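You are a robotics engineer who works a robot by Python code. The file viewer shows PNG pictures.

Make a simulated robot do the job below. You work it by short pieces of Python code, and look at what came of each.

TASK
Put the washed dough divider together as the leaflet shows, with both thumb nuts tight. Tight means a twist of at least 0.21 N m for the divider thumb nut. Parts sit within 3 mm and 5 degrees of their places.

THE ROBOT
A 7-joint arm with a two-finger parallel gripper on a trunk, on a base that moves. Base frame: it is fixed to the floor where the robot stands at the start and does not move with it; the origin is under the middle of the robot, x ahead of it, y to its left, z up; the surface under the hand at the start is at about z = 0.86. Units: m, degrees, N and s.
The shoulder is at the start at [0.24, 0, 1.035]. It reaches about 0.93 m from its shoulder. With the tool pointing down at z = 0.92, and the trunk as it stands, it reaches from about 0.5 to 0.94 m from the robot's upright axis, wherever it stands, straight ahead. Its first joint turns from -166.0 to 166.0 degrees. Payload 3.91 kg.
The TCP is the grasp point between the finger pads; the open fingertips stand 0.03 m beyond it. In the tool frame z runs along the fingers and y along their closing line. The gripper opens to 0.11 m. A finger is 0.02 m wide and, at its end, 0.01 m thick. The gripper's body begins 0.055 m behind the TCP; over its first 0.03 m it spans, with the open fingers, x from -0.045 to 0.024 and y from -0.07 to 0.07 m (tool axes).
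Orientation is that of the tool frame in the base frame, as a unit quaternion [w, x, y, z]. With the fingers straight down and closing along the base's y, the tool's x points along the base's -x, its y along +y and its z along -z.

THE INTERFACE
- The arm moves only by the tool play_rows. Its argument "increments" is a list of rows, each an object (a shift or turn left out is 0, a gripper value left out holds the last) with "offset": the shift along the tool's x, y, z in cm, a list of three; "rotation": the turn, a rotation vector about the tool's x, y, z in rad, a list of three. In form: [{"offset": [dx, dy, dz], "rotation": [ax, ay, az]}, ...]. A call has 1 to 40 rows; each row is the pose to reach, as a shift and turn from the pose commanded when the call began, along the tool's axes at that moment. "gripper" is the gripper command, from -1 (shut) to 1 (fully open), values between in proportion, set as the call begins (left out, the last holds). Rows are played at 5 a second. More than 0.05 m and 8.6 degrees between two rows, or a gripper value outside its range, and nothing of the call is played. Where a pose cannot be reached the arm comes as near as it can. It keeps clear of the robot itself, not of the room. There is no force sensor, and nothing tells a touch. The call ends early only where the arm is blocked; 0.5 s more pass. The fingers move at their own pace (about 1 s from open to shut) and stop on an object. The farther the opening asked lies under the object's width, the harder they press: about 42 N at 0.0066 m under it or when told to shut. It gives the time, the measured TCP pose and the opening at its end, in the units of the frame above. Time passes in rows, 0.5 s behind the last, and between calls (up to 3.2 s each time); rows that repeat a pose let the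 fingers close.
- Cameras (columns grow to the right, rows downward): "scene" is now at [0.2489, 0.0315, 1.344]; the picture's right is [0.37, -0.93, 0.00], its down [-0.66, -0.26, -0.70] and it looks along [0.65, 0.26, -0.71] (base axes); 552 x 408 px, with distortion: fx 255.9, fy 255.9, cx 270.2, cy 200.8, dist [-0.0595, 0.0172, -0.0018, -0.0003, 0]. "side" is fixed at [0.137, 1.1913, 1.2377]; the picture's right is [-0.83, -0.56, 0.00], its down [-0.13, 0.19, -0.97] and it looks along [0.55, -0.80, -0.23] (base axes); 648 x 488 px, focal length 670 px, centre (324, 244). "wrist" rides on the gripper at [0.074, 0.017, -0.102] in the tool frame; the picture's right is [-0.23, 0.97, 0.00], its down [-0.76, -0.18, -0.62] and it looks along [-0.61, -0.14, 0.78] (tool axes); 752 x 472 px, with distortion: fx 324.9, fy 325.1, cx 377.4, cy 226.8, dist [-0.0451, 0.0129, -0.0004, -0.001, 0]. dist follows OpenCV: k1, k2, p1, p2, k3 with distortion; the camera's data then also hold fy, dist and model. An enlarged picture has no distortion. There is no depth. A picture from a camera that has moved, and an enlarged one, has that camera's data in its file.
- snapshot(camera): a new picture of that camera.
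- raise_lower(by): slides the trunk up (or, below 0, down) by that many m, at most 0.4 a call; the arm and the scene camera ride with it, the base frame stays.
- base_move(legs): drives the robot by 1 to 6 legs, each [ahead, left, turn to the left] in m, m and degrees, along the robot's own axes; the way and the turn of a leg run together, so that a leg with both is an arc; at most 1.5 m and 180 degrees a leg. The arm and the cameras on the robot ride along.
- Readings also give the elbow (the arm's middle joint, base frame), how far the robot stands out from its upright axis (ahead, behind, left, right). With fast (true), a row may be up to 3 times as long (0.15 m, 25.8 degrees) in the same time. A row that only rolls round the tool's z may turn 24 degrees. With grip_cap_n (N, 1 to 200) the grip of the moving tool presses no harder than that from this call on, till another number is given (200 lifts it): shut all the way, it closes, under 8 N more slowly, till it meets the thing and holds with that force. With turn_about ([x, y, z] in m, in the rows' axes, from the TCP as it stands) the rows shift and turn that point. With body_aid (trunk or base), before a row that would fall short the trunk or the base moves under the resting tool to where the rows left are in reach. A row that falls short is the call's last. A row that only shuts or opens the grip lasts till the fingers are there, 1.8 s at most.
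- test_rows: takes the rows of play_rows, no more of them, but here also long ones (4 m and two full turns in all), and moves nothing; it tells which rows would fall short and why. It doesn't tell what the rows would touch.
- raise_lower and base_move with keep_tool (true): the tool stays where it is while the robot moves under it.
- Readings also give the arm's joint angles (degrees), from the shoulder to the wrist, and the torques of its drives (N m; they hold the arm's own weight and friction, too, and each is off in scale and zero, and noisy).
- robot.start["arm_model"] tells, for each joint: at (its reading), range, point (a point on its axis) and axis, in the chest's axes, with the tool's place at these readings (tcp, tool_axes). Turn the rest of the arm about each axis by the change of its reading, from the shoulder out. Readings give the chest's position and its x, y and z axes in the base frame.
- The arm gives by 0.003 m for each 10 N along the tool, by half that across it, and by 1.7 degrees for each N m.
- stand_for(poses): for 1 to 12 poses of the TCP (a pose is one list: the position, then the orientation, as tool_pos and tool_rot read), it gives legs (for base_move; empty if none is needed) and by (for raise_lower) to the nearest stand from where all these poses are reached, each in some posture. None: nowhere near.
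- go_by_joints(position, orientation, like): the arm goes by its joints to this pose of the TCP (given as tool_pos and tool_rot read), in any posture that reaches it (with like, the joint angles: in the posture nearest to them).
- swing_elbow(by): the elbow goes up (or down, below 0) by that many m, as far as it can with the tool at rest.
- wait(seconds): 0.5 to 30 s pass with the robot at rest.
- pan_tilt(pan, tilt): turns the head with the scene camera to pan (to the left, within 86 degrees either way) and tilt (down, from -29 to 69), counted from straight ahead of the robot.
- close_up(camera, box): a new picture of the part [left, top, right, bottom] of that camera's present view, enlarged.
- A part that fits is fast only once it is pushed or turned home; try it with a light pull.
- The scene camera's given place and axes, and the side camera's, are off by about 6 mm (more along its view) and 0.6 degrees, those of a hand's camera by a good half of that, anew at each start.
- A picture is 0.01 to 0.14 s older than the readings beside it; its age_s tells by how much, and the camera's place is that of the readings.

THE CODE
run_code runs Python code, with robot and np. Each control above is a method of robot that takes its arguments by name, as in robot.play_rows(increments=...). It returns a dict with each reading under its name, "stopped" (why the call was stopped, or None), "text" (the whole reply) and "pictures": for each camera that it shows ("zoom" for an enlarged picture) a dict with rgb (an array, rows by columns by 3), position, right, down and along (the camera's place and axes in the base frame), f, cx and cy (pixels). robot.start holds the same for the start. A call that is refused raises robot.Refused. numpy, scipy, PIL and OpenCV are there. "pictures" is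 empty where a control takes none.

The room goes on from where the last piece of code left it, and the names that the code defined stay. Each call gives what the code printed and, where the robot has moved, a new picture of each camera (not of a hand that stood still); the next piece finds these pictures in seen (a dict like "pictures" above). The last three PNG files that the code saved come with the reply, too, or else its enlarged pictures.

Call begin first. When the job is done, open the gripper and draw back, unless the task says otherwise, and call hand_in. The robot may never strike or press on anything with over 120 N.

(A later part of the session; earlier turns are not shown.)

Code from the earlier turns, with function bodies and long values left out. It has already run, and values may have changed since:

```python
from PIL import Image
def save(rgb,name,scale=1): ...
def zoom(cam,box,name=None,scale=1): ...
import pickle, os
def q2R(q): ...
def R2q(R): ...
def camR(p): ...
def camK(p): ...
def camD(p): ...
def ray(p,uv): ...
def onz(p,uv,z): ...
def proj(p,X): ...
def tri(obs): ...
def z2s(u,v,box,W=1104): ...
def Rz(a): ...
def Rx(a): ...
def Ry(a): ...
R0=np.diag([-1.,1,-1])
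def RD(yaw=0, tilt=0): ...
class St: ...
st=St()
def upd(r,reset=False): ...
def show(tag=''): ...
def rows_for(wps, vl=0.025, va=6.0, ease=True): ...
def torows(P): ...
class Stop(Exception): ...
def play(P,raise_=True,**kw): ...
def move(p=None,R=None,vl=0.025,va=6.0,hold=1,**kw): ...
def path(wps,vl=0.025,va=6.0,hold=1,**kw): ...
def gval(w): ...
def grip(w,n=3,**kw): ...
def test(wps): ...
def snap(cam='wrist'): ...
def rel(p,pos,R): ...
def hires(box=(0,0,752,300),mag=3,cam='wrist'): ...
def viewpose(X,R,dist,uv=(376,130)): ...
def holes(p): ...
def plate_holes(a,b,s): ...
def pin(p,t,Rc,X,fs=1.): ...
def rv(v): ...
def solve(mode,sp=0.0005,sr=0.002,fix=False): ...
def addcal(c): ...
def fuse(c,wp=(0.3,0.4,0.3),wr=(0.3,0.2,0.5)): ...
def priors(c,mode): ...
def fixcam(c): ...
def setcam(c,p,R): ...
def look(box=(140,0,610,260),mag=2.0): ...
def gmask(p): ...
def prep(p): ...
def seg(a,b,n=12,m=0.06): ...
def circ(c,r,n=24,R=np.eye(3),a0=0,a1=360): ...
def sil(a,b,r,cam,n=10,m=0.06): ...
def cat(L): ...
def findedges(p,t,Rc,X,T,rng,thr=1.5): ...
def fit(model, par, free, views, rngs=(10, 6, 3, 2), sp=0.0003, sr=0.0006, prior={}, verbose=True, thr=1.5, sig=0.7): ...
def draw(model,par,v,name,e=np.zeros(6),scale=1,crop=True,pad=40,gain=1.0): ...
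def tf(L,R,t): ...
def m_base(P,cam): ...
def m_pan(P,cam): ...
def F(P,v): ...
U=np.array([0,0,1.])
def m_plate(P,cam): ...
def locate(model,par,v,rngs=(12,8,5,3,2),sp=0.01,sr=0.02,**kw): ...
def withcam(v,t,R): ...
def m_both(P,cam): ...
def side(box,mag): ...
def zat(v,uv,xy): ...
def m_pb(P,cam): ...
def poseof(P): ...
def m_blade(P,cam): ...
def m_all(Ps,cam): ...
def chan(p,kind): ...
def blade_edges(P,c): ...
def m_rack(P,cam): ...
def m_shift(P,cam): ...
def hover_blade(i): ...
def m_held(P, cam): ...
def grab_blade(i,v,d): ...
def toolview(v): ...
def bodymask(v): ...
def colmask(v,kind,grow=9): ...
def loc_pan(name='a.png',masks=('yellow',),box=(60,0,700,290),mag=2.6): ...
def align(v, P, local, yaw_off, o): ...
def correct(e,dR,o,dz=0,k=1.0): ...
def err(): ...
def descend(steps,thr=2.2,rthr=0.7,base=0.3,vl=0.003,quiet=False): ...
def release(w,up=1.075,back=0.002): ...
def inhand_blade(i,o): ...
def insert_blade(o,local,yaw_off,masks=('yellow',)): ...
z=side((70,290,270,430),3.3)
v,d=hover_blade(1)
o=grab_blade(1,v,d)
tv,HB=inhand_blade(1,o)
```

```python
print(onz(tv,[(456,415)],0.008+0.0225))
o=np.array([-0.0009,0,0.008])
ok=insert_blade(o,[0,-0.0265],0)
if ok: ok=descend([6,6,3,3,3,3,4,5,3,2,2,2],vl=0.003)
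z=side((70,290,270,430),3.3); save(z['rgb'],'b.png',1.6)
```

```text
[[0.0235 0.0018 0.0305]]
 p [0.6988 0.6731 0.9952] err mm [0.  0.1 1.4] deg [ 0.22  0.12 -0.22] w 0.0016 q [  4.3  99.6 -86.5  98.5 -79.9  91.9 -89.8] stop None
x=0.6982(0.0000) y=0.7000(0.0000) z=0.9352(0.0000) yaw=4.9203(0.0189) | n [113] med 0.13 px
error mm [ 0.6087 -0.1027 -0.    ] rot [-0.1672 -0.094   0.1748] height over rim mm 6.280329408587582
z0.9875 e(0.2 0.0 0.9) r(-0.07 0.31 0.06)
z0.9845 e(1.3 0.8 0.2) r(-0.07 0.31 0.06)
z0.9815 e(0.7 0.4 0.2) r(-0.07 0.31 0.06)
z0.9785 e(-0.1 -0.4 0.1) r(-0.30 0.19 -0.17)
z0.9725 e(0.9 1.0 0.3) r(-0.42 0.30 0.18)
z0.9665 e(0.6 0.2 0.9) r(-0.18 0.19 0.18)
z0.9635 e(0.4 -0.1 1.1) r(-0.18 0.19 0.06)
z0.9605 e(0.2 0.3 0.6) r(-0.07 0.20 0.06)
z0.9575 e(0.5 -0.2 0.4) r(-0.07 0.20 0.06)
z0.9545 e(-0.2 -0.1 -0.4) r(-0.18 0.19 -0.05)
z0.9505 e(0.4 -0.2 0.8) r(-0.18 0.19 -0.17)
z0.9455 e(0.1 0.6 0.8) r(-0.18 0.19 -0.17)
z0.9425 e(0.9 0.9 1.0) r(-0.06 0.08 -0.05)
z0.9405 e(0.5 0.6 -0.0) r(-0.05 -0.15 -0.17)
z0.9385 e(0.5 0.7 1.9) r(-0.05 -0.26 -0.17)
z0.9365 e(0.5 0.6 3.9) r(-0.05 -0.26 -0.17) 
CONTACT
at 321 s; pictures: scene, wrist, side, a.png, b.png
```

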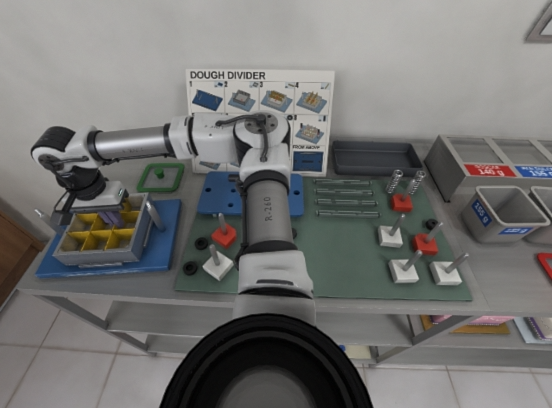

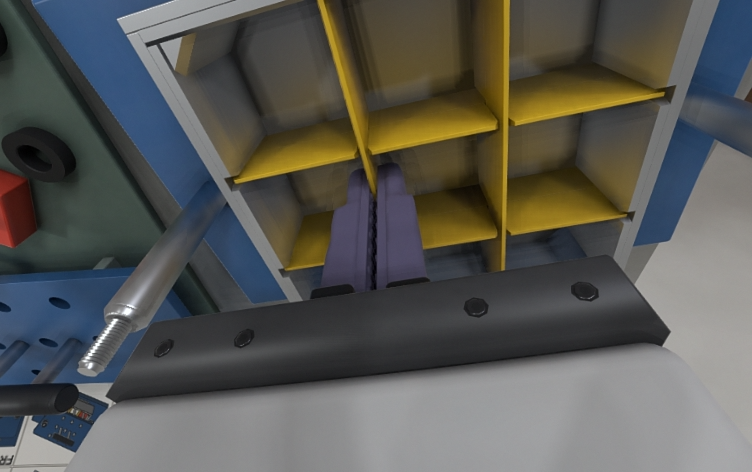

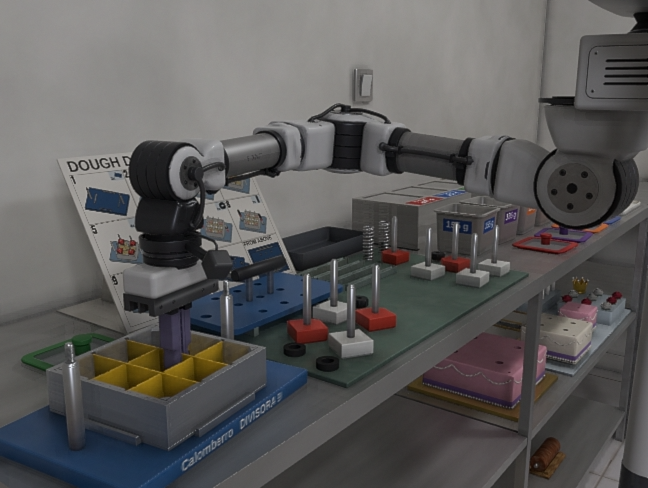

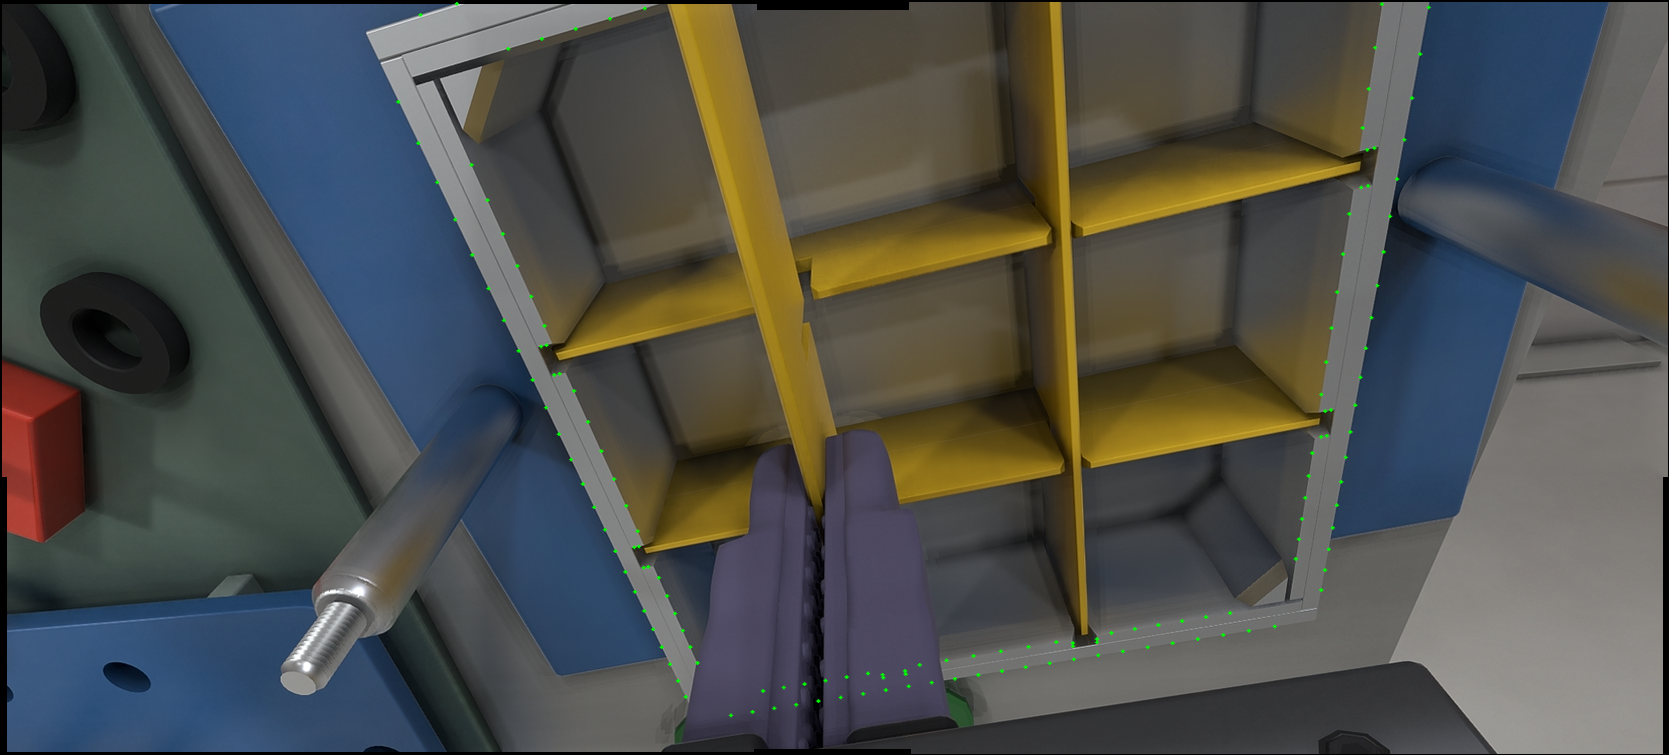

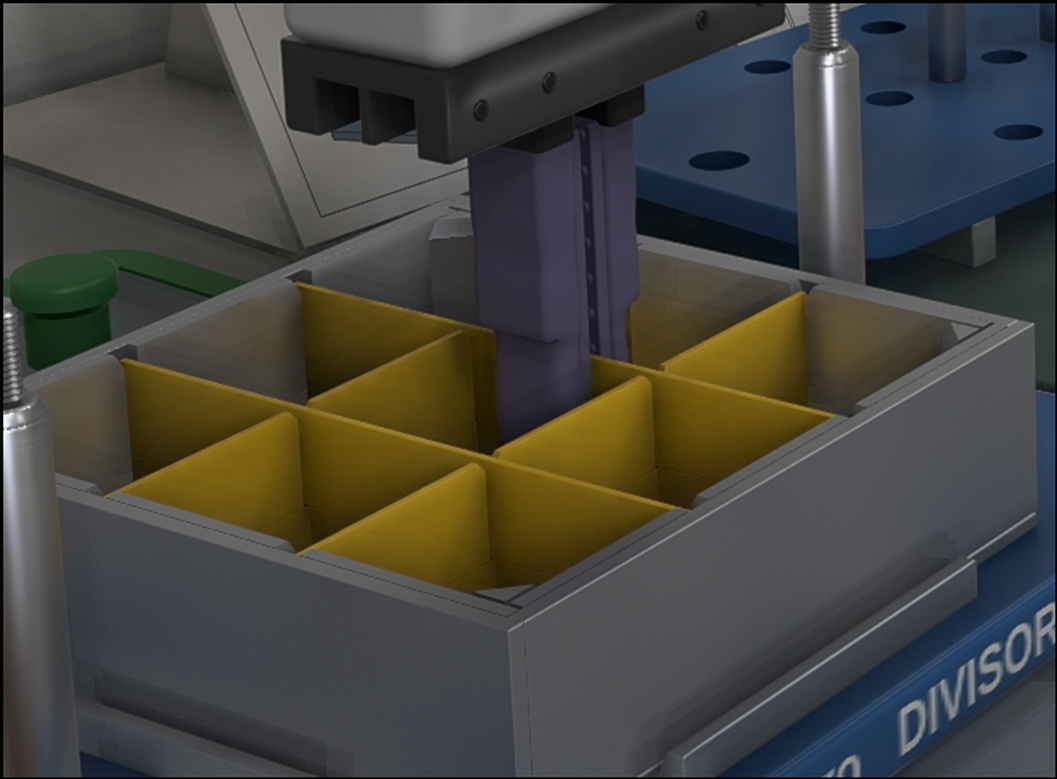

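```python
release(0.02,back=0.003)
MV=[]
for X,R,d in [([0.66,0.38,0.89],RD(0,15),0.36),([0.66,0.38,0.89],RD(-110,15),0.37),([0.69,-0.05,0.89],RD(-90,15),0.39),([0.74,-0.05,0.89],RD(-170,5),0.39)]:
    v=viewpose(X,R,d,(376,125))
    t=test([v]); print(v[0],t[:120])
    if not t.startswith('every'): continue
    move(*v,hold=2,gripper=1.0); show()
    MV.append(look((140,0,610,280),3))
for i,b in enumerate([MV[0],MV[2],MV[3]]): save(b['rgb'],'abc'[i]+'.png')
```

```text
[0.6742 0.3932 1.1255] every row is in reach
 p [0.6748 0.3933 1.127 ] err mm [0.6 0.1 1.5] deg [ 0.08 -0.05 -0.24] w 0.1098 q [  47.8  105.7  -67.3  114.3  -50.8  107.  -103.1] stop None
[0.6687 0.3627 1.1354] every row is in reach
 p [0.6706 0.3628 1.1348] err mm [ 1.9  0.1 -0.6] deg [ 0.07  0.33 -0.08] w 0.1098 q [ 68.3 107.9 -60.  128.  -56.3  85.8  -1.9] stop None
[ 0.7058 -0.0614  1.1552] every row is in reach
 p [ 0.7067 -0.0633  1.1552] err mm [ 0.9 -1.9 -0. ] deg [ 0.11  0.2  -0.3 ] w 0.1098 q [ 90.5 108.8 -76.7  78.2 -57.7 107.7 -92.6] stop None
[ 0.7771 -0.0595  1.1532] every row is in reach
 p [ 0.7771 -0.0592  1.1534] err mm [0.  0.3 0.2] deg [-0.2  -0.08 -0.02] w 0.1098 q [ 83.4 113.4 -81.1  77.6 -67.8  98.  -11.1] stop None
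at 342 s; pictures: scene, wrist, side, a.png, b.png, c.png
```

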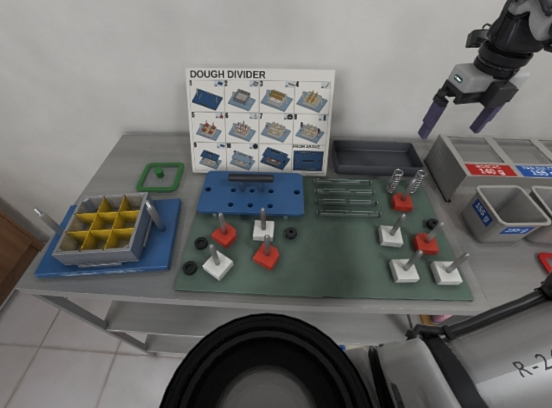

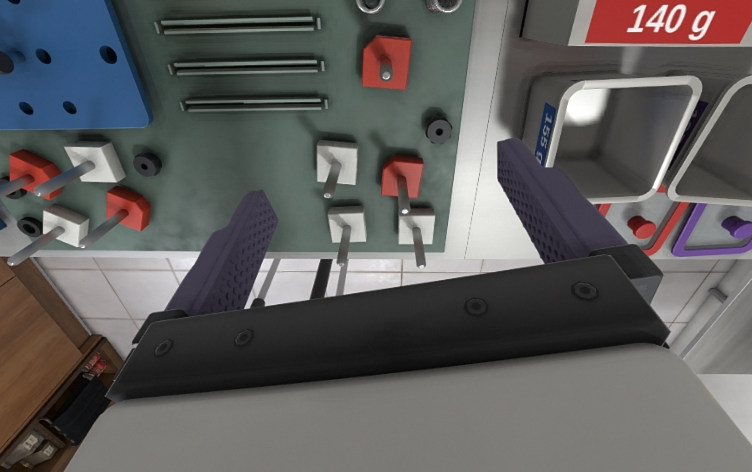

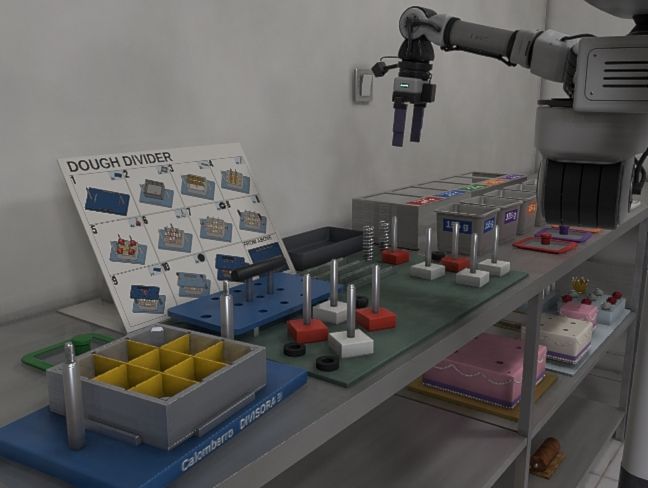

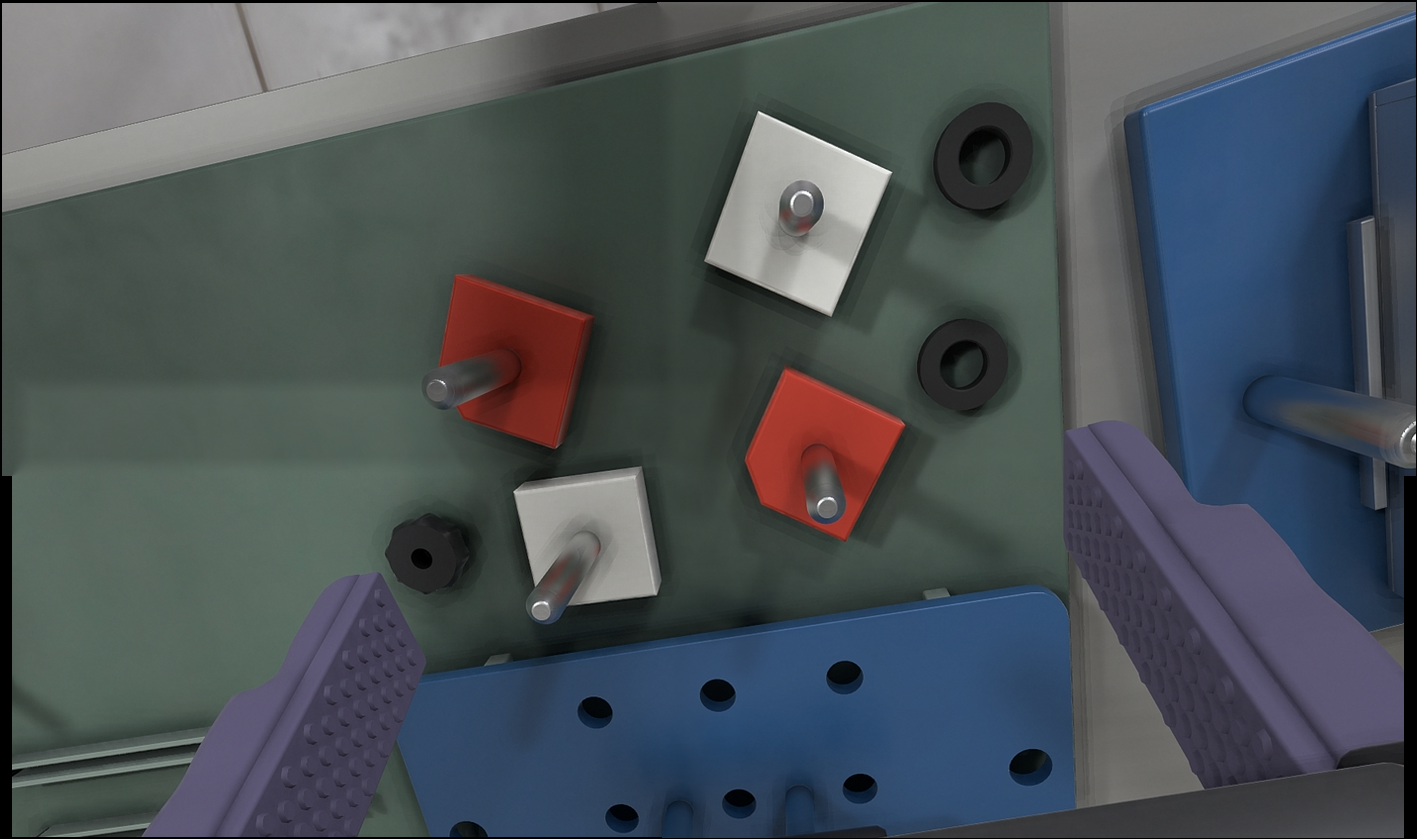

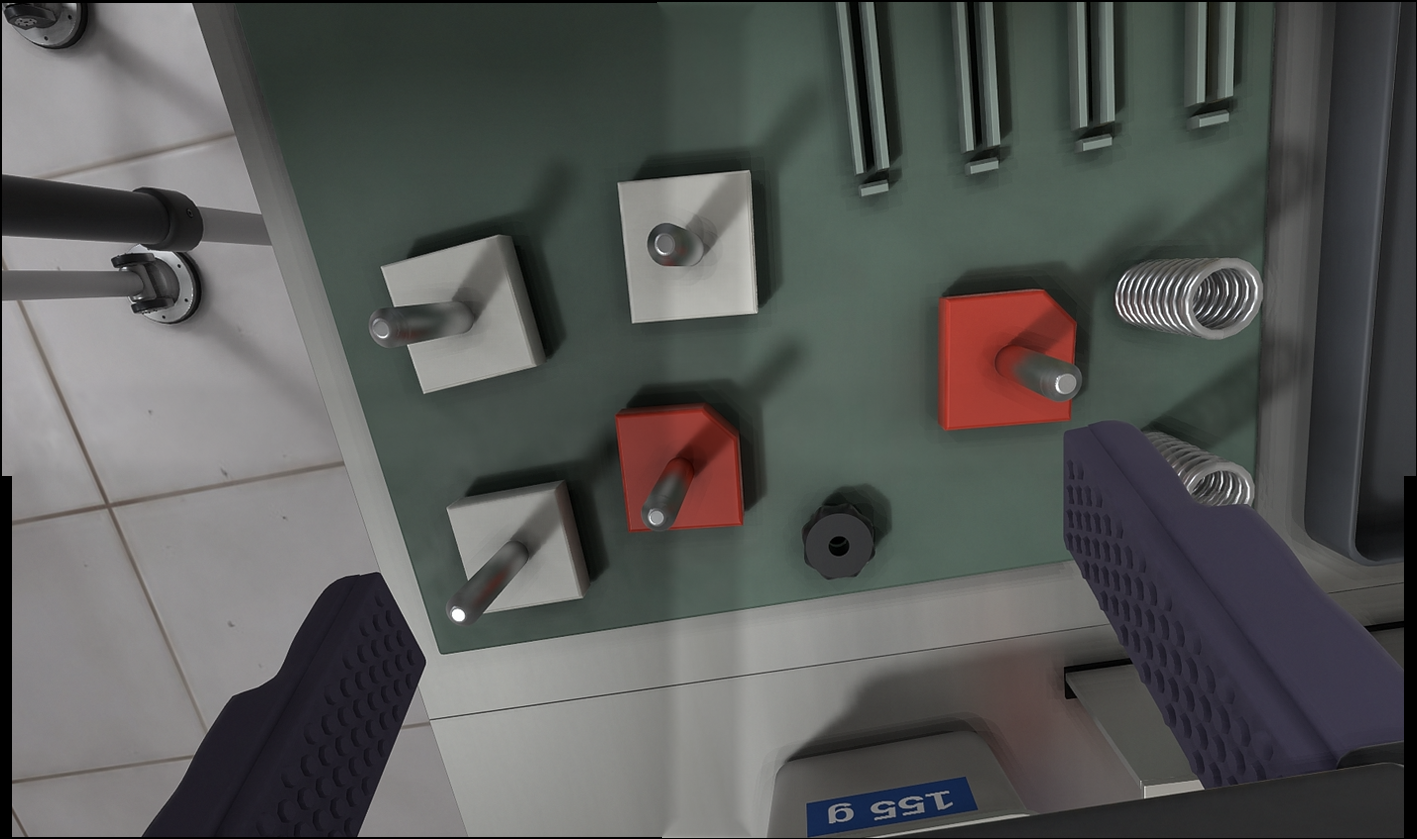

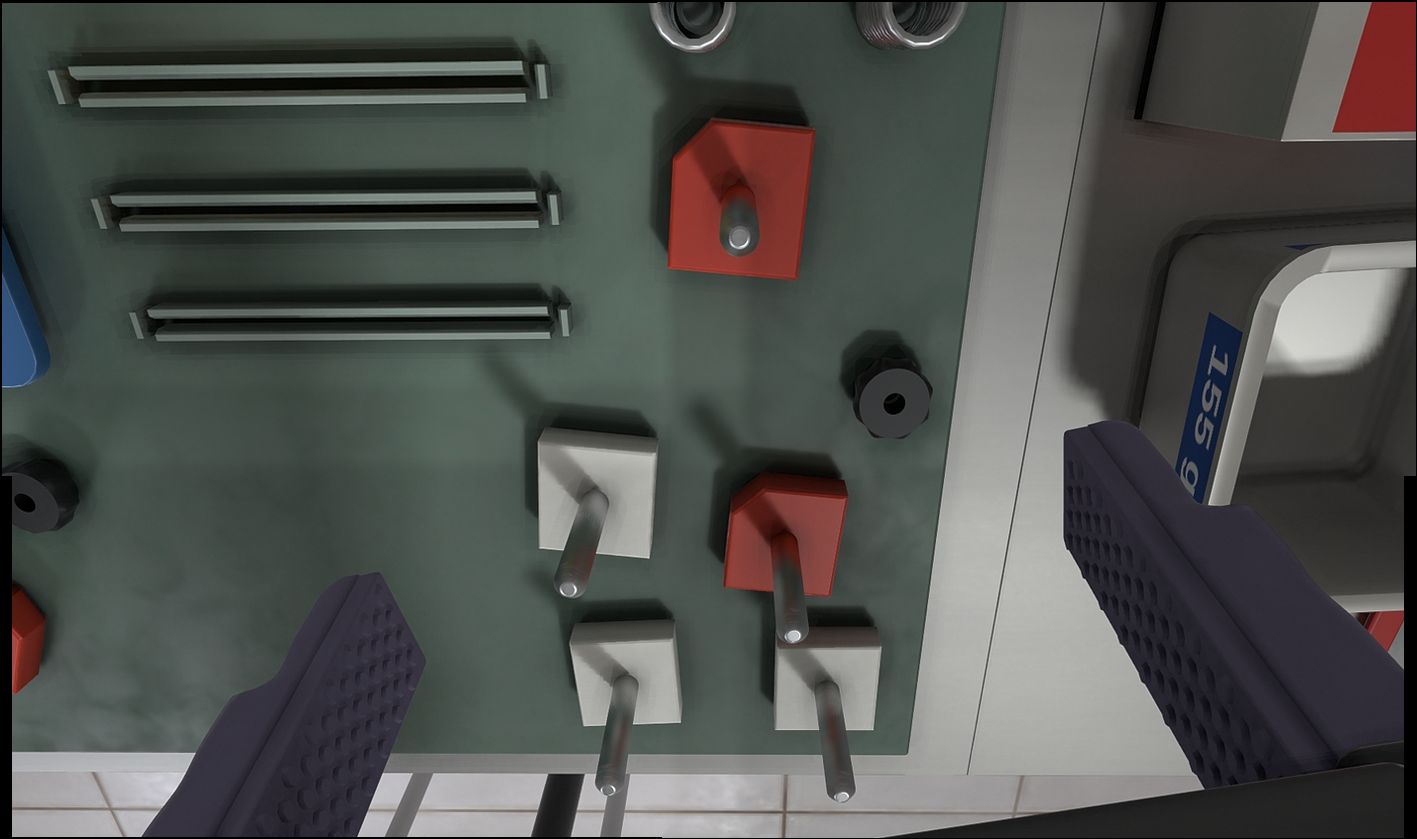

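```python
def plunger_edges(P,c,stem=True):
    # origin: centre of the head's top face; cut corner at (+,+)
    hs,hh,ch=P['hs'],P['hh'],P['ch']; L=[]
    V=[(hs,-hs),(hs,hs-ch),(hs-ch,hs),(-hs,hs),(-hs,-hs)] if P['red'] else [(hs,-hs),(hs,hs),(-hs,hs),(-hs,-hs)]
    V=np.array(V); n=len(V); fv=[]
    for i in range(n):
        a,b=V[i],V[(i+1)%n]; nr=np.array([b[1]-a[1],a[0]-b[0]]); nr/=np.linalg.norm(nr)
        d=(c[:2]-a)@nr; fv.append(d>0); k=10 if np.linalg.norm(b-a)>0.025 else 4; e=0.0005
        L.append(seg([*a,-e],[*b,-e],k,0.1)+(d<=0,))
        L.append(seg([*a,-hh+e],[*b,-hh+e],k,0.1)+(d>0.01 and P.get('usebot',1)>0,))
    for i in range(n): L.append(seg([*V[i]*0.99,-0.002],[*V[i]*0.99,-hh+0.002],3,0.15)+(fv[i]!=fv[i-1] and np.linalg.norm(c[:2]-V[i])>0.25*c[2],))
    if stem:
        far=np.linalg.norm(c[:2])>0.15*c[2]
        L+=[l+(far,) for l in sil([0,0,0.004],[0,0,P['sl']-0.008],P['rs'],c,8)]
        L.append(circ([0,0,P['sl']],P['rtip'],10))
    # hide what lies behind the stem
    out=[]
    for l in L[:3*n]:
        X=l[0]; d=X-c; tt=np.clip(-(c[:2]@d[:,:2].T)/(d[:,:2]**2).sum(1),0,1); Q=c+d*tt[:,None]
        hid=(np.linalg.norm(Q[:,:2],axis=1)<P['rs']+0.0015)&(Q[:,2]<P['sl']+0.01)&(Q[:,2]>0)
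        out.append((l[0],l[1],np.array(l[2])&~hid))
    return out+L[3*n:]
def m_plg(P,cam):
    R,t=poseof(P); return tf(plunger_edges(P,(cam-t)@R),R,t)
def initp(v,c_mm,c_pm,c_mp,red):
    # corners (-,-), (+,-), (-,+) in the plunger's own axes
    a,b,c=onz(v,[c_mm,c_pm,c_mp],0.889); ctr=(b+c)/2; d=b-a
    assert np.cross(b-a,c-a)[2]>0
    return dict(x=ctr[0],y=ctr[1],z=0.889,yaw=float(np.degrees(np.arctan2(d[1],d[0]))),hs=np.linalg.norm(d)/2,hh=0.02,ch=0.0125,red=red,sl=0.08,rs=0.006,rtip=0.003)
a,b=MV[0],MV[2]
PG=dict(w1=initp(a,(759,112),(706,262),(891,172),False),r1=initp(a,(904,424),(786,370),(846,540),True),r2=initp(a,(587,319),(457,276),(553,446),True),w2=initp(a,(637,477),(515,491),(658,596),False),
 w3=initp(b,(632,323),(757,313),(619,183),False),w4=initp(b,(424,393),(536,365),(382,266),False),r3=initp(b,(629,531),(742,524),(617,415),True),r4=initp(b,(946,429),(1071,420),(946,298),True),w5=initp(b,(557,485),(447,509),(582,598),False))
for k,P in PG.items():
    vs=MV[:2] if P['y']>0.2 else MV[2:4]
    print(k,end=' '); PG[k]=fit(m_plg,P,['x','y','z','yaw','hs','hh','sl','rs','rtip']+(['ch'] if P['red'] else []),vs,rngs=(6,4,3,2),prior=dict(hh=0.002,rtip=0.0005))
def m_pgs(ks,cam): return sum([m_plg(PG[k],cam) for k in ks],[])
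draw(m_pgs,['w1','r1','r2','w2'],MV[0],'a.png',scale=1.8);draw(m_pgs,['w1','r1','r2','w2'],MV[1],'b.png',scale=1.8);_=draw(m_pgs,['w3','r3','r4','w4','w5'],MV[2],'c.png',scale=1.6)
```

```text
w1 x=0.6131(0.0004) y=0.4206(0.0003) z=0.8883(0.0025) yaw=-34.3691(0.1350) hs=0.0244(0.0002) hh=0.0191(0.0009) sl=0.0789(0.0008) rs=0.0059(0.0001) rtip=0.0031(0.0000) | n [50, 63] med 0.09 px
 cam dev mm [0.05 0.51 0.07] deg [0.04 0.   0.01]
r1 x=0.6951(0.0003) y=0.4131(0.0003) z=0.8884(0.0025) yaw=-126.0304(0.1587) hs=0.0244(0.0002) hh=0.0186(0.0014) sl=0.0779(0.0009) rs=0.0060(0.0001) rtip=0.0031(0.0001) ch=0.0144(0.0003) | n [68, 54] med 0.12 px
 cam dev mm [0.06 0.49 0.02] deg [0.03 0.01 0.01]
r2 x=0.6376(0.0003) y=0.3075(0.0007) z=0.8878(0.0025) yaw=-120.1841(0.1602) hs=0.0245(0.0002) hh=0.0178(0.0007) sl=0.0786(0.0007) rs=0.0060(0.0001) rtip=0.0031(0.0001) ch=0.0126(0.0003) | n [72, 63] med 0.13 px
 cam dev mm [0.07 0.43 0.13] deg [0.04 0.   0.01]
w2 x=0.7095(0.0004) y=0.3179(0.0006) z=0.8877(0.0024) yaw=-94.4350(0.1531) hs=0.0245(0.0002) hh=0.0184(0.0007) sl=0.0787(0.0007) rs=0.0060(0.0001) rtip=0.0031(0.0001) | n [68, 61] med 0.09 px
 cam dev mm [0.07 0.5  0.05] deg [0.04 0.01 0.01]
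w3 x=0.6928(0.0004) y=0.0003(0.0003) z=0.8905(0.0016) yaw=-8.1675(0.1588) hs=0.0242(0.0001) hh=0.0187(0.0006) sl=0.0784(0.0005) rs=0.0059(0.0001) rtip=0.0030(0.0001) | n [40, 67] med 0.09 px
 cam dev mm [0.14 0.36 0.03] deg [0.04 0.01 0.01]
w4 x=0.6001(0.0009) y=-0.0034(0.0003) z=0.8909(0.0018) yaw=0.4417(0.1619) hs=0.0242(0.0001) hh=0.0189(0.0004) sl=0.0781(0.0005) rs=0.0059(0.0001) rtip=0.0030(0.0001) | n [67, 67] med 0.12 px
 cam dev mm [0.13 0.34 0.1 ] deg [0.04 0.01 0.02]
r3 x=0.6703(0.0005) y=-0.0795(0.0003) z=0.8902(0.0016) yaw=-8.0615(0.1670) hs=0.0243(0.0001) hh=0.0187(0.0005) sl=0.0790(0.0005) rs=0.0059(0.0001) rtip=0.0026(0.0001) ch=0.0126(0.0002) | n [72, 72] med 0.13 px
 cam dev mm [0.16 0.42 0.08] deg [0.04 0.01 0.02]
r4 x=0.8042(0.0003) y=-0.0647(0.0003) z=0.8920(0.0016) yaw=-7.5481(0.1512) hs=0.0241(0.0001) hh=0.0190(0.0010) sl=0.0773(0.0007) rs=0.0059(0.0001) rtip=0.0030(0.0001) ch=0.0123(0.0002) | n [68, 50] med 0.08 px
 cam dev mm [0.17 0.42 0.06] deg [0.03 0.03 0.01]
w5 x=0.5928(0.0009) y=-0.0990(0.0004) z=0.8902(0.0017) yaw=-182.2547(0.1915) hs=0.0243(0.0001) hh=0.0184(0.0004) sl=0.0784(0.0005) rs=0.0059(0.0001) rtip=0.0023(0.0001) | n [67, 68] med 0.12 px
 cam dev mm [0.12 0.35 0.22] deg [0.04 0.01 0.02]
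at 342 s; pictures: a.png, b.png, c.png
```

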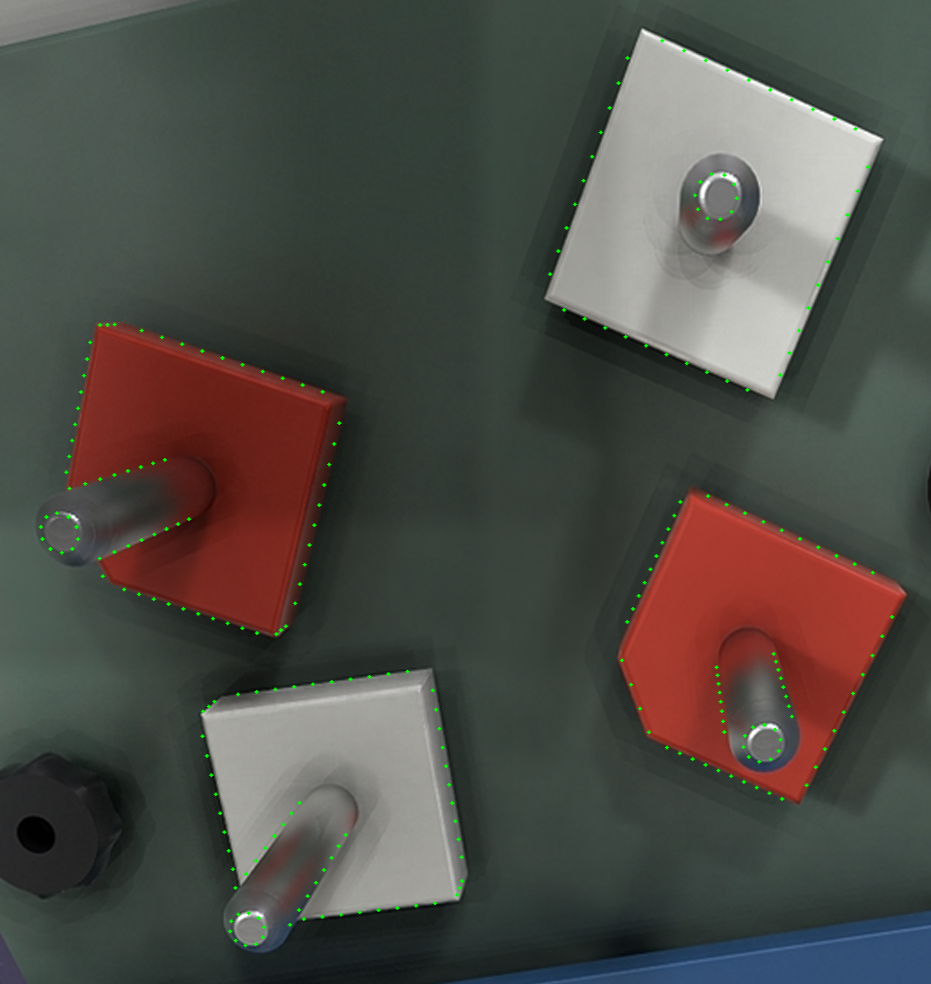

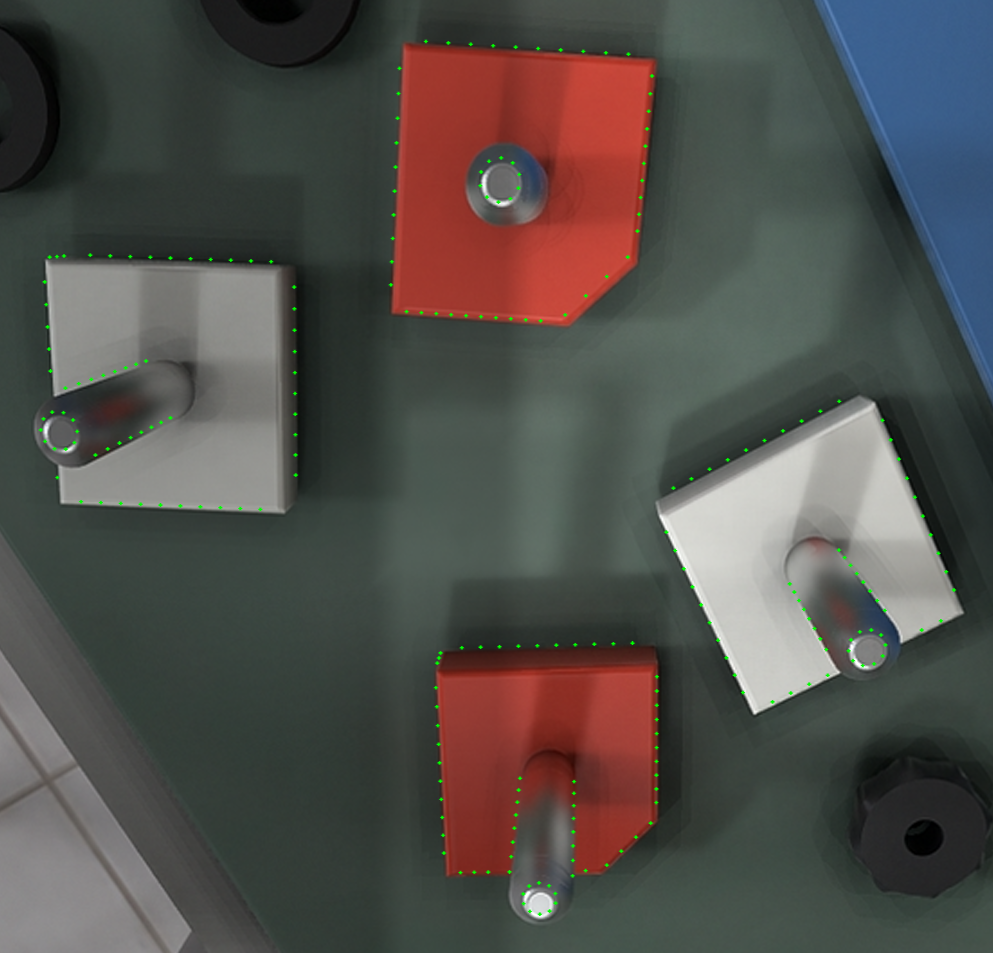

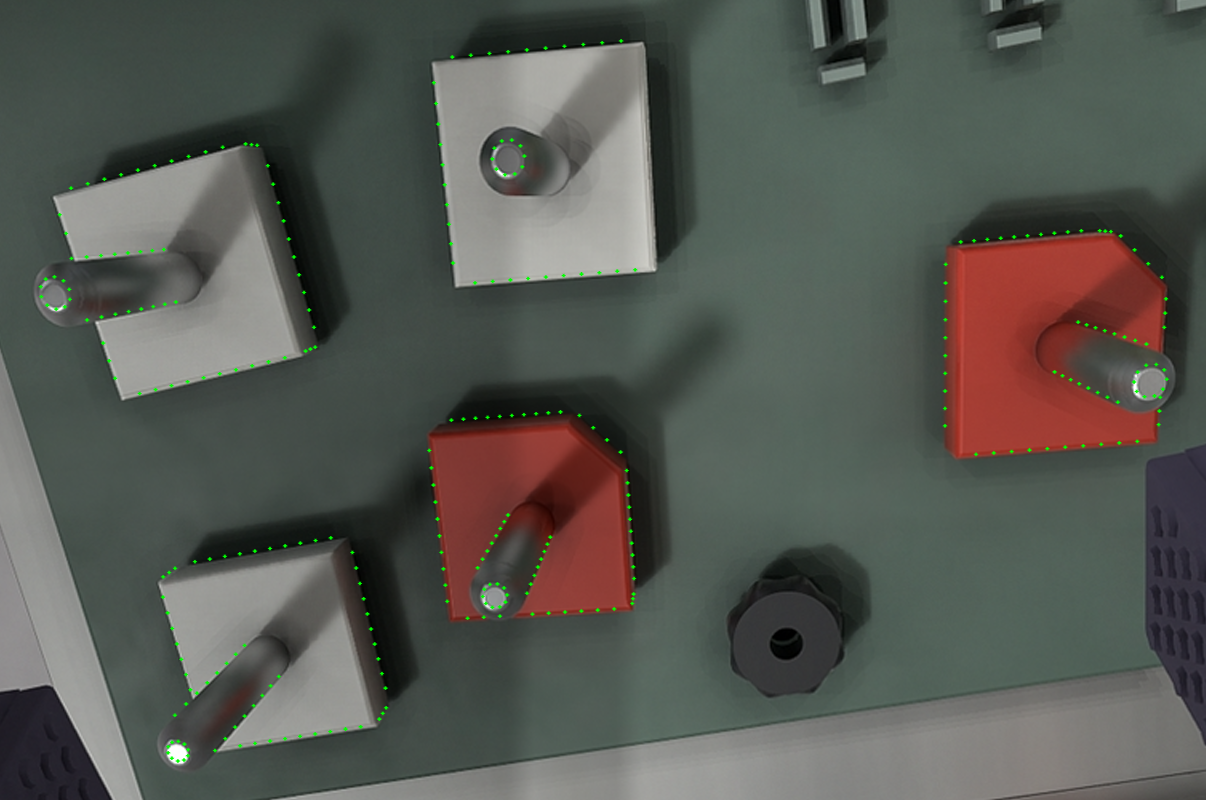

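```python
for P in PG.values(): P.update(z=0.8885,hs=0.0243,hh=0.0195,sl=0.079,rs=0.006,rtip=0.003,ch=0.0126)
for k,P in PG.items():
    vs=MV[:2] if P['y']>0.2 else MV[2:4]
    PG[k]=fit(m_plg,P,['x','y','yaw'],vs,rngs=(4,3,2),verbose=False)
def cpath(wps,**kw):
    t=test(wps)
    if not t.startswith('every'): raise Stop(t)
    return path(wps,**kw)
def m_plg_tool(P,cam):
    Rb=R0@Rz(P['yaw'])@Rx(P.get('rx',0))@Ry(P.get('ry',0)); t=np.array([P['x'],P['y'],P['z']])
    L=plunger_edges(P,(cam-t)@Rb); L[-1]=L[-1]+(False,)
    return tf(L,Rb,t)
def pick_plunger(k,ty,ZT=1.11):
    P=PG[k]; R=RD(ty); c=np.array([P['x'],P['y'],0])
    cpath([(st.pc*[1,1,0]+U*max(ZT,st.pc[2]),st.Rc),(c+U*ZT,R),(c+U*1.01,R)],gripper=gval(0.03),hold=3); show()
    v=bodymask(look((250,20,500,250),3))
    Q=fit(m_plg,P,['x','y','z','yaw'],[v],rngs=(8,5,3,2),sp=0,prior=dict(z=0.0004))
    e=(np.array([Q['x'],Q['y'],0])-v['fp'])*[1,1,0]; dR=R@v['fR'].T
    assert np.linalg.norm(e)<0.004
    move(st.pc*[1,1,0]+e+U*0.9585,dR@st.Rc,vl=0.012,hold=3)
    v=bodymask(look((250,20,500,250),3))
    Q=fit(m_plg,P,['x','y','z','yaw'],[v],rngs=(10,6,3,2),sp=0,prior=dict(z=0.0004))
    o=v['fR'].T@(np.array([Q['x'],Q['y'],Q['z']])-v['fp']); print('head in tool mm',o*1000)
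    assert np.abs(o[:2]).max()<0.003
    if abs(o[1])>0.0007: move(st.pc+st.Rc@[0,o[1],0],hold=2)
    grip(0,n=5); show()
    move(st.pc+U*0.012,vl=0.004,hold=0); move(st.pc*[1,1,0]+U*1.0,vl=0.015,hold=2)
    h=toolview(bodymask(look((250,20,500,250),3)))
    Hd=dict(P,x=o[0],y=0,z=o[2],yaw=Q['yaw']-ty,rx=0,ry=0)
    Hd=fit(m_plg_tool,Hd,['x','y','z','yaw'],[h],rngs=(8,5,3,2),sp=0,prior=dict(z=0.0003))
    draw(m_plg_tool,Hd,h,'b.png',crop=False)
    return Hd,h
Hd,h=pick_plunger('r2',PG['r2']['yaw'])
_=fit(m_plg_tool,Hd,['x','y','z','yaw','rx','ry','hs'],[h],rngs=(3,2),sp=0,prior=dict(z=0.0003))
```

```text
p [0.6373 0.3092 1.0084] err mm [-0.4  1.5 -1.6] deg [ 0.06 -0.1  -0.36] w 0.0297 q [ 72.2 105.9 -76.3 139.6 -69.5  86.6   9.5] stop None
x=0.6368(0.0002) y=0.3064(0.0002) z=0.8885(0.0004) yaw=-119.1128(0.4903) | n [7] med 0.15 px
x=0.6364(0.0002) y=0.3079(0.0002) z=0.8886(0.0004) yaw=-120.6310(0.3823) | n [7] med 0.06 px
head in tool mm [ 0.9185 -1.0795 69.139 ]
 p [0.6366 0.3073 0.9584] err mm [ 0.9  1.3 -0.1] deg [-0.13 -0.13  0.  ] w 0.0 q [ 71.5 103.2 -85.2 142.  -78.2  82.6  10.7] stop None
x=-0.0002(0.0003) y=-0.0009(0.0001) z=0.0691(0.0003) yaw=-1.2842(0.9820) | n [6] med 0.21 px
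Traceback (most recent call last):
  File "code51", line 35, in <module>
    _=fit(m_plg_tool,Hd,['x','y','z','yaw','rx','ry','hs'],[h],rngs=(3,2),sp=0,prior=dict(z=0.0003))
  File "code20", line 66, in fit
    s=least_squares(f,x0,x_scale='jac',max_nfev=25); par.update(zip(free,map(float,s.x[:n])))
  File "code20", line 58, in f
    res.append(((pin(v,t,Rc,X[ok])-uv[ok])*nr[ok]).sum(1))
                            ~^^^^
IndexError: boolean index did not match indexed array along axis 0; size of axis is 105 but size of corresponding boolean axis is 129
at 357 s; pictures: scene, wrist, side, b.png
```

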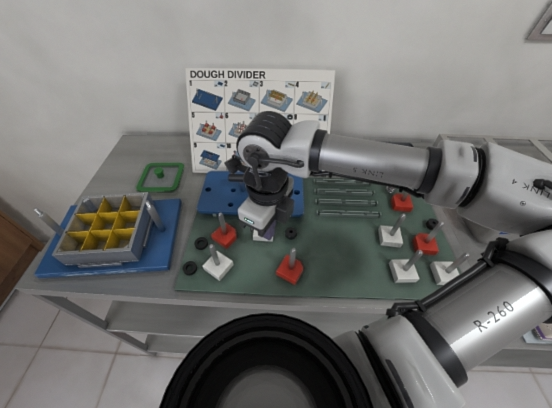

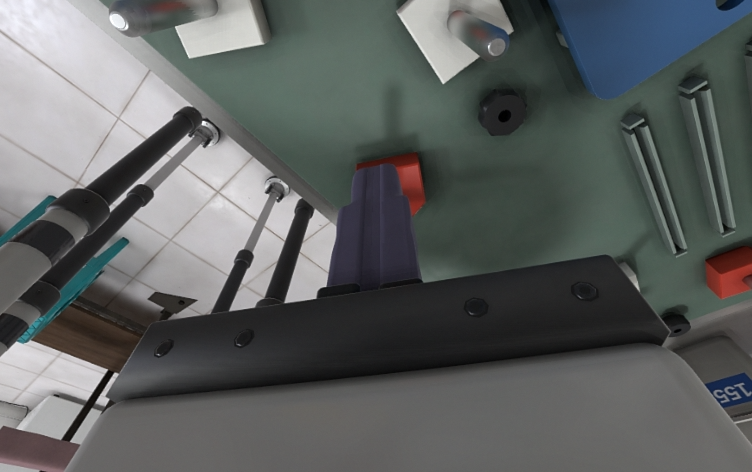

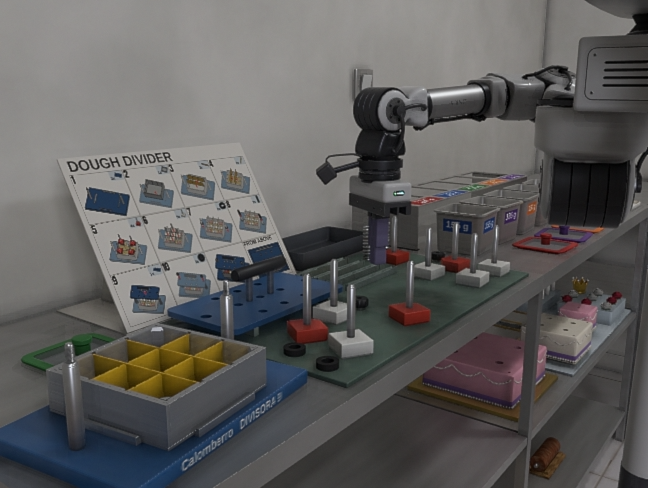

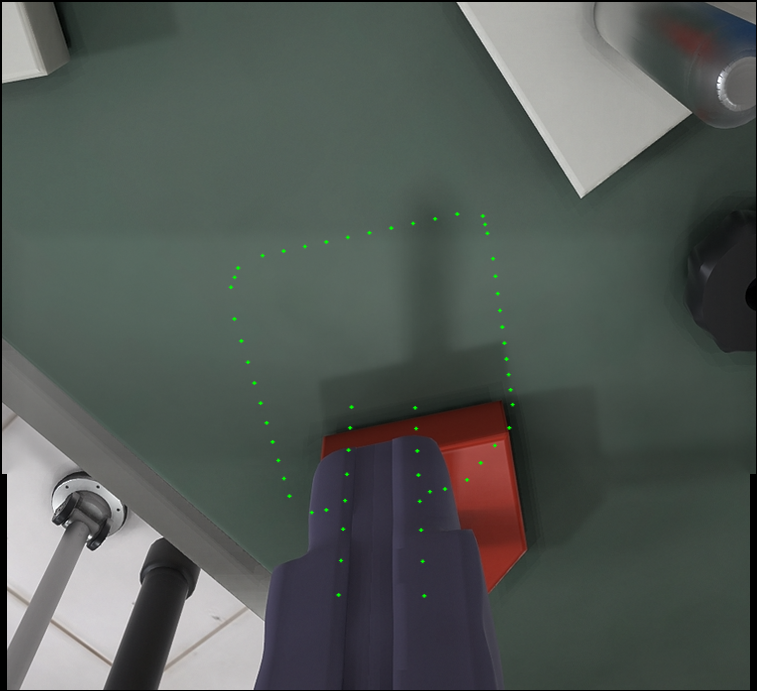

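```python
import glob
fs=sorted(glob.glob('*_zoom.png'),key=lambda s:int(s.split('_')[0]))[-6:]; print(fs)
if not fs: print(os.listdir('.')[-20:])
else:
    ims=[np.array(Image.open(f).convert('RGB')) for f in fs]
    save(np.vstack([np.hstack([ims[0],ims[2],ims[4]]),np.hstack([ims[1],ims[3],ims[5]])]),'a.png',0.7)
print(onz(seen['scene'],[(290,266),(263,230)],0.8885))
```

```text
[]
['now.json', '.link', '.new', 'a.png', '.mark', 'c.png', '.shown', 'printed.txt', 'pics', 'b.png']
[[0.6048 0.2583 0.8885]
 [0.7011 0.321  0.8885]]
at 357 s; pictures: none, as the robot has not moved
```

```python
fs=sorted(glob.glob('pics/*zoom.png'),key=lambda s:int(os.path.basename(s).split('_')[0]))[-6:]; print(fs)
ims=[np.array(Image.open(f).convert('RGB')) for f in fs]
save(np.vstack([np.hstack([ims[0],ims[2],ims[4]]),np.hstack([ims[1],ims[3],ims[5]])]),'a.png',0.7)
```

```text
['pics/478_zoom.png', 'pics/479_zoom.png', 'pics/481_zoom.png', 'pics/482_zoom.png', 'pics/487_zoom.png', 'pics/488_zoom.png']
at 357 s; pictures: a.png
```

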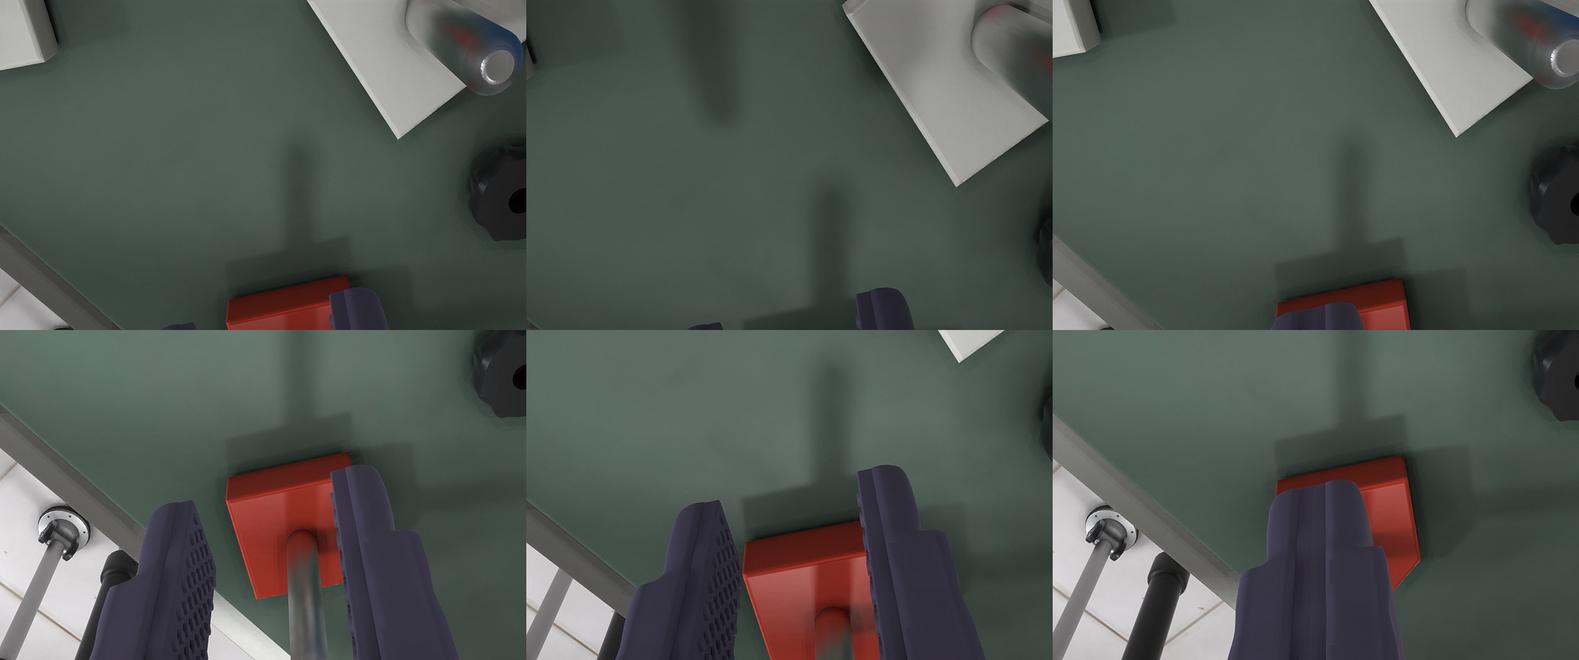

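```python
def npts(): return int(sum(m[0].sum() for m in fit.last[0]))
cpath([(st.pc*[1,1,0]+U*1.11,st.Rc),viewpose([0.65,0.34,0.89],RD(-110,10),0.37,(376,125))],gripper=1.0,hold=2)
v=look((140,0,610,280),3)
best=None
for dx in (-0.004,0,0.004):
    for dy in (-0.004,0,0.004):
        try: Q=fit(m_plg,dict(PG['r2'],x=0.605+dx,y=0.258+dy),['x','y','yaw'],[v],rngs=(10,6,3,2),sp=0,verbose=False)
        except Exception as ex: continue
        if best is None or npts()>best[0]: best=(npts(),Q)
print(best); PG['r2']=best[1]
for k in ('w1','r1','w2'):
    print(k,round(PG[k]['x'],4),round(PG[k]['y'],4),end=' -> '); fit(m_plg,PG[k],['x','y','yaw'],[v],rngs=(5,3,2),sp=0)
_=draw(m_pgs,['w1','r1','r2','w2'],v,'a.png',crop=False)
```

```text
(71, {'x': 0.6042746800620146, 'y': 0.2537187465910378, 'z': 0.8885, 'yaw': -121.06279847537166, 'hs': 0.0243, 'hh': 0.0195, 'ch': 0.0126, 'red': True, 'sl': 0.079, 'rs': 0.006, 'rtip': 0.003})
w1 0.6131 0.4206 -> x=0.6134(0.0001) y=0.4200(0.0000) yaw=-34.6284(0.2170) | n [54] med 0.16 px
r1 0.6952 0.4131 -> x=0.6954(0.0001) y=0.4124(0.0000) yaw=-126.2487(0.1948) | n [54] med 0.26 px
w2 0.7094 0.3181 -> x=0.7095(0.0000) y=0.3173(0.0001) yaw=-94.4780(0.2038) | n [63] med 0.20 px
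at 361 s; pictures: scene, wrist, side, a.png
```

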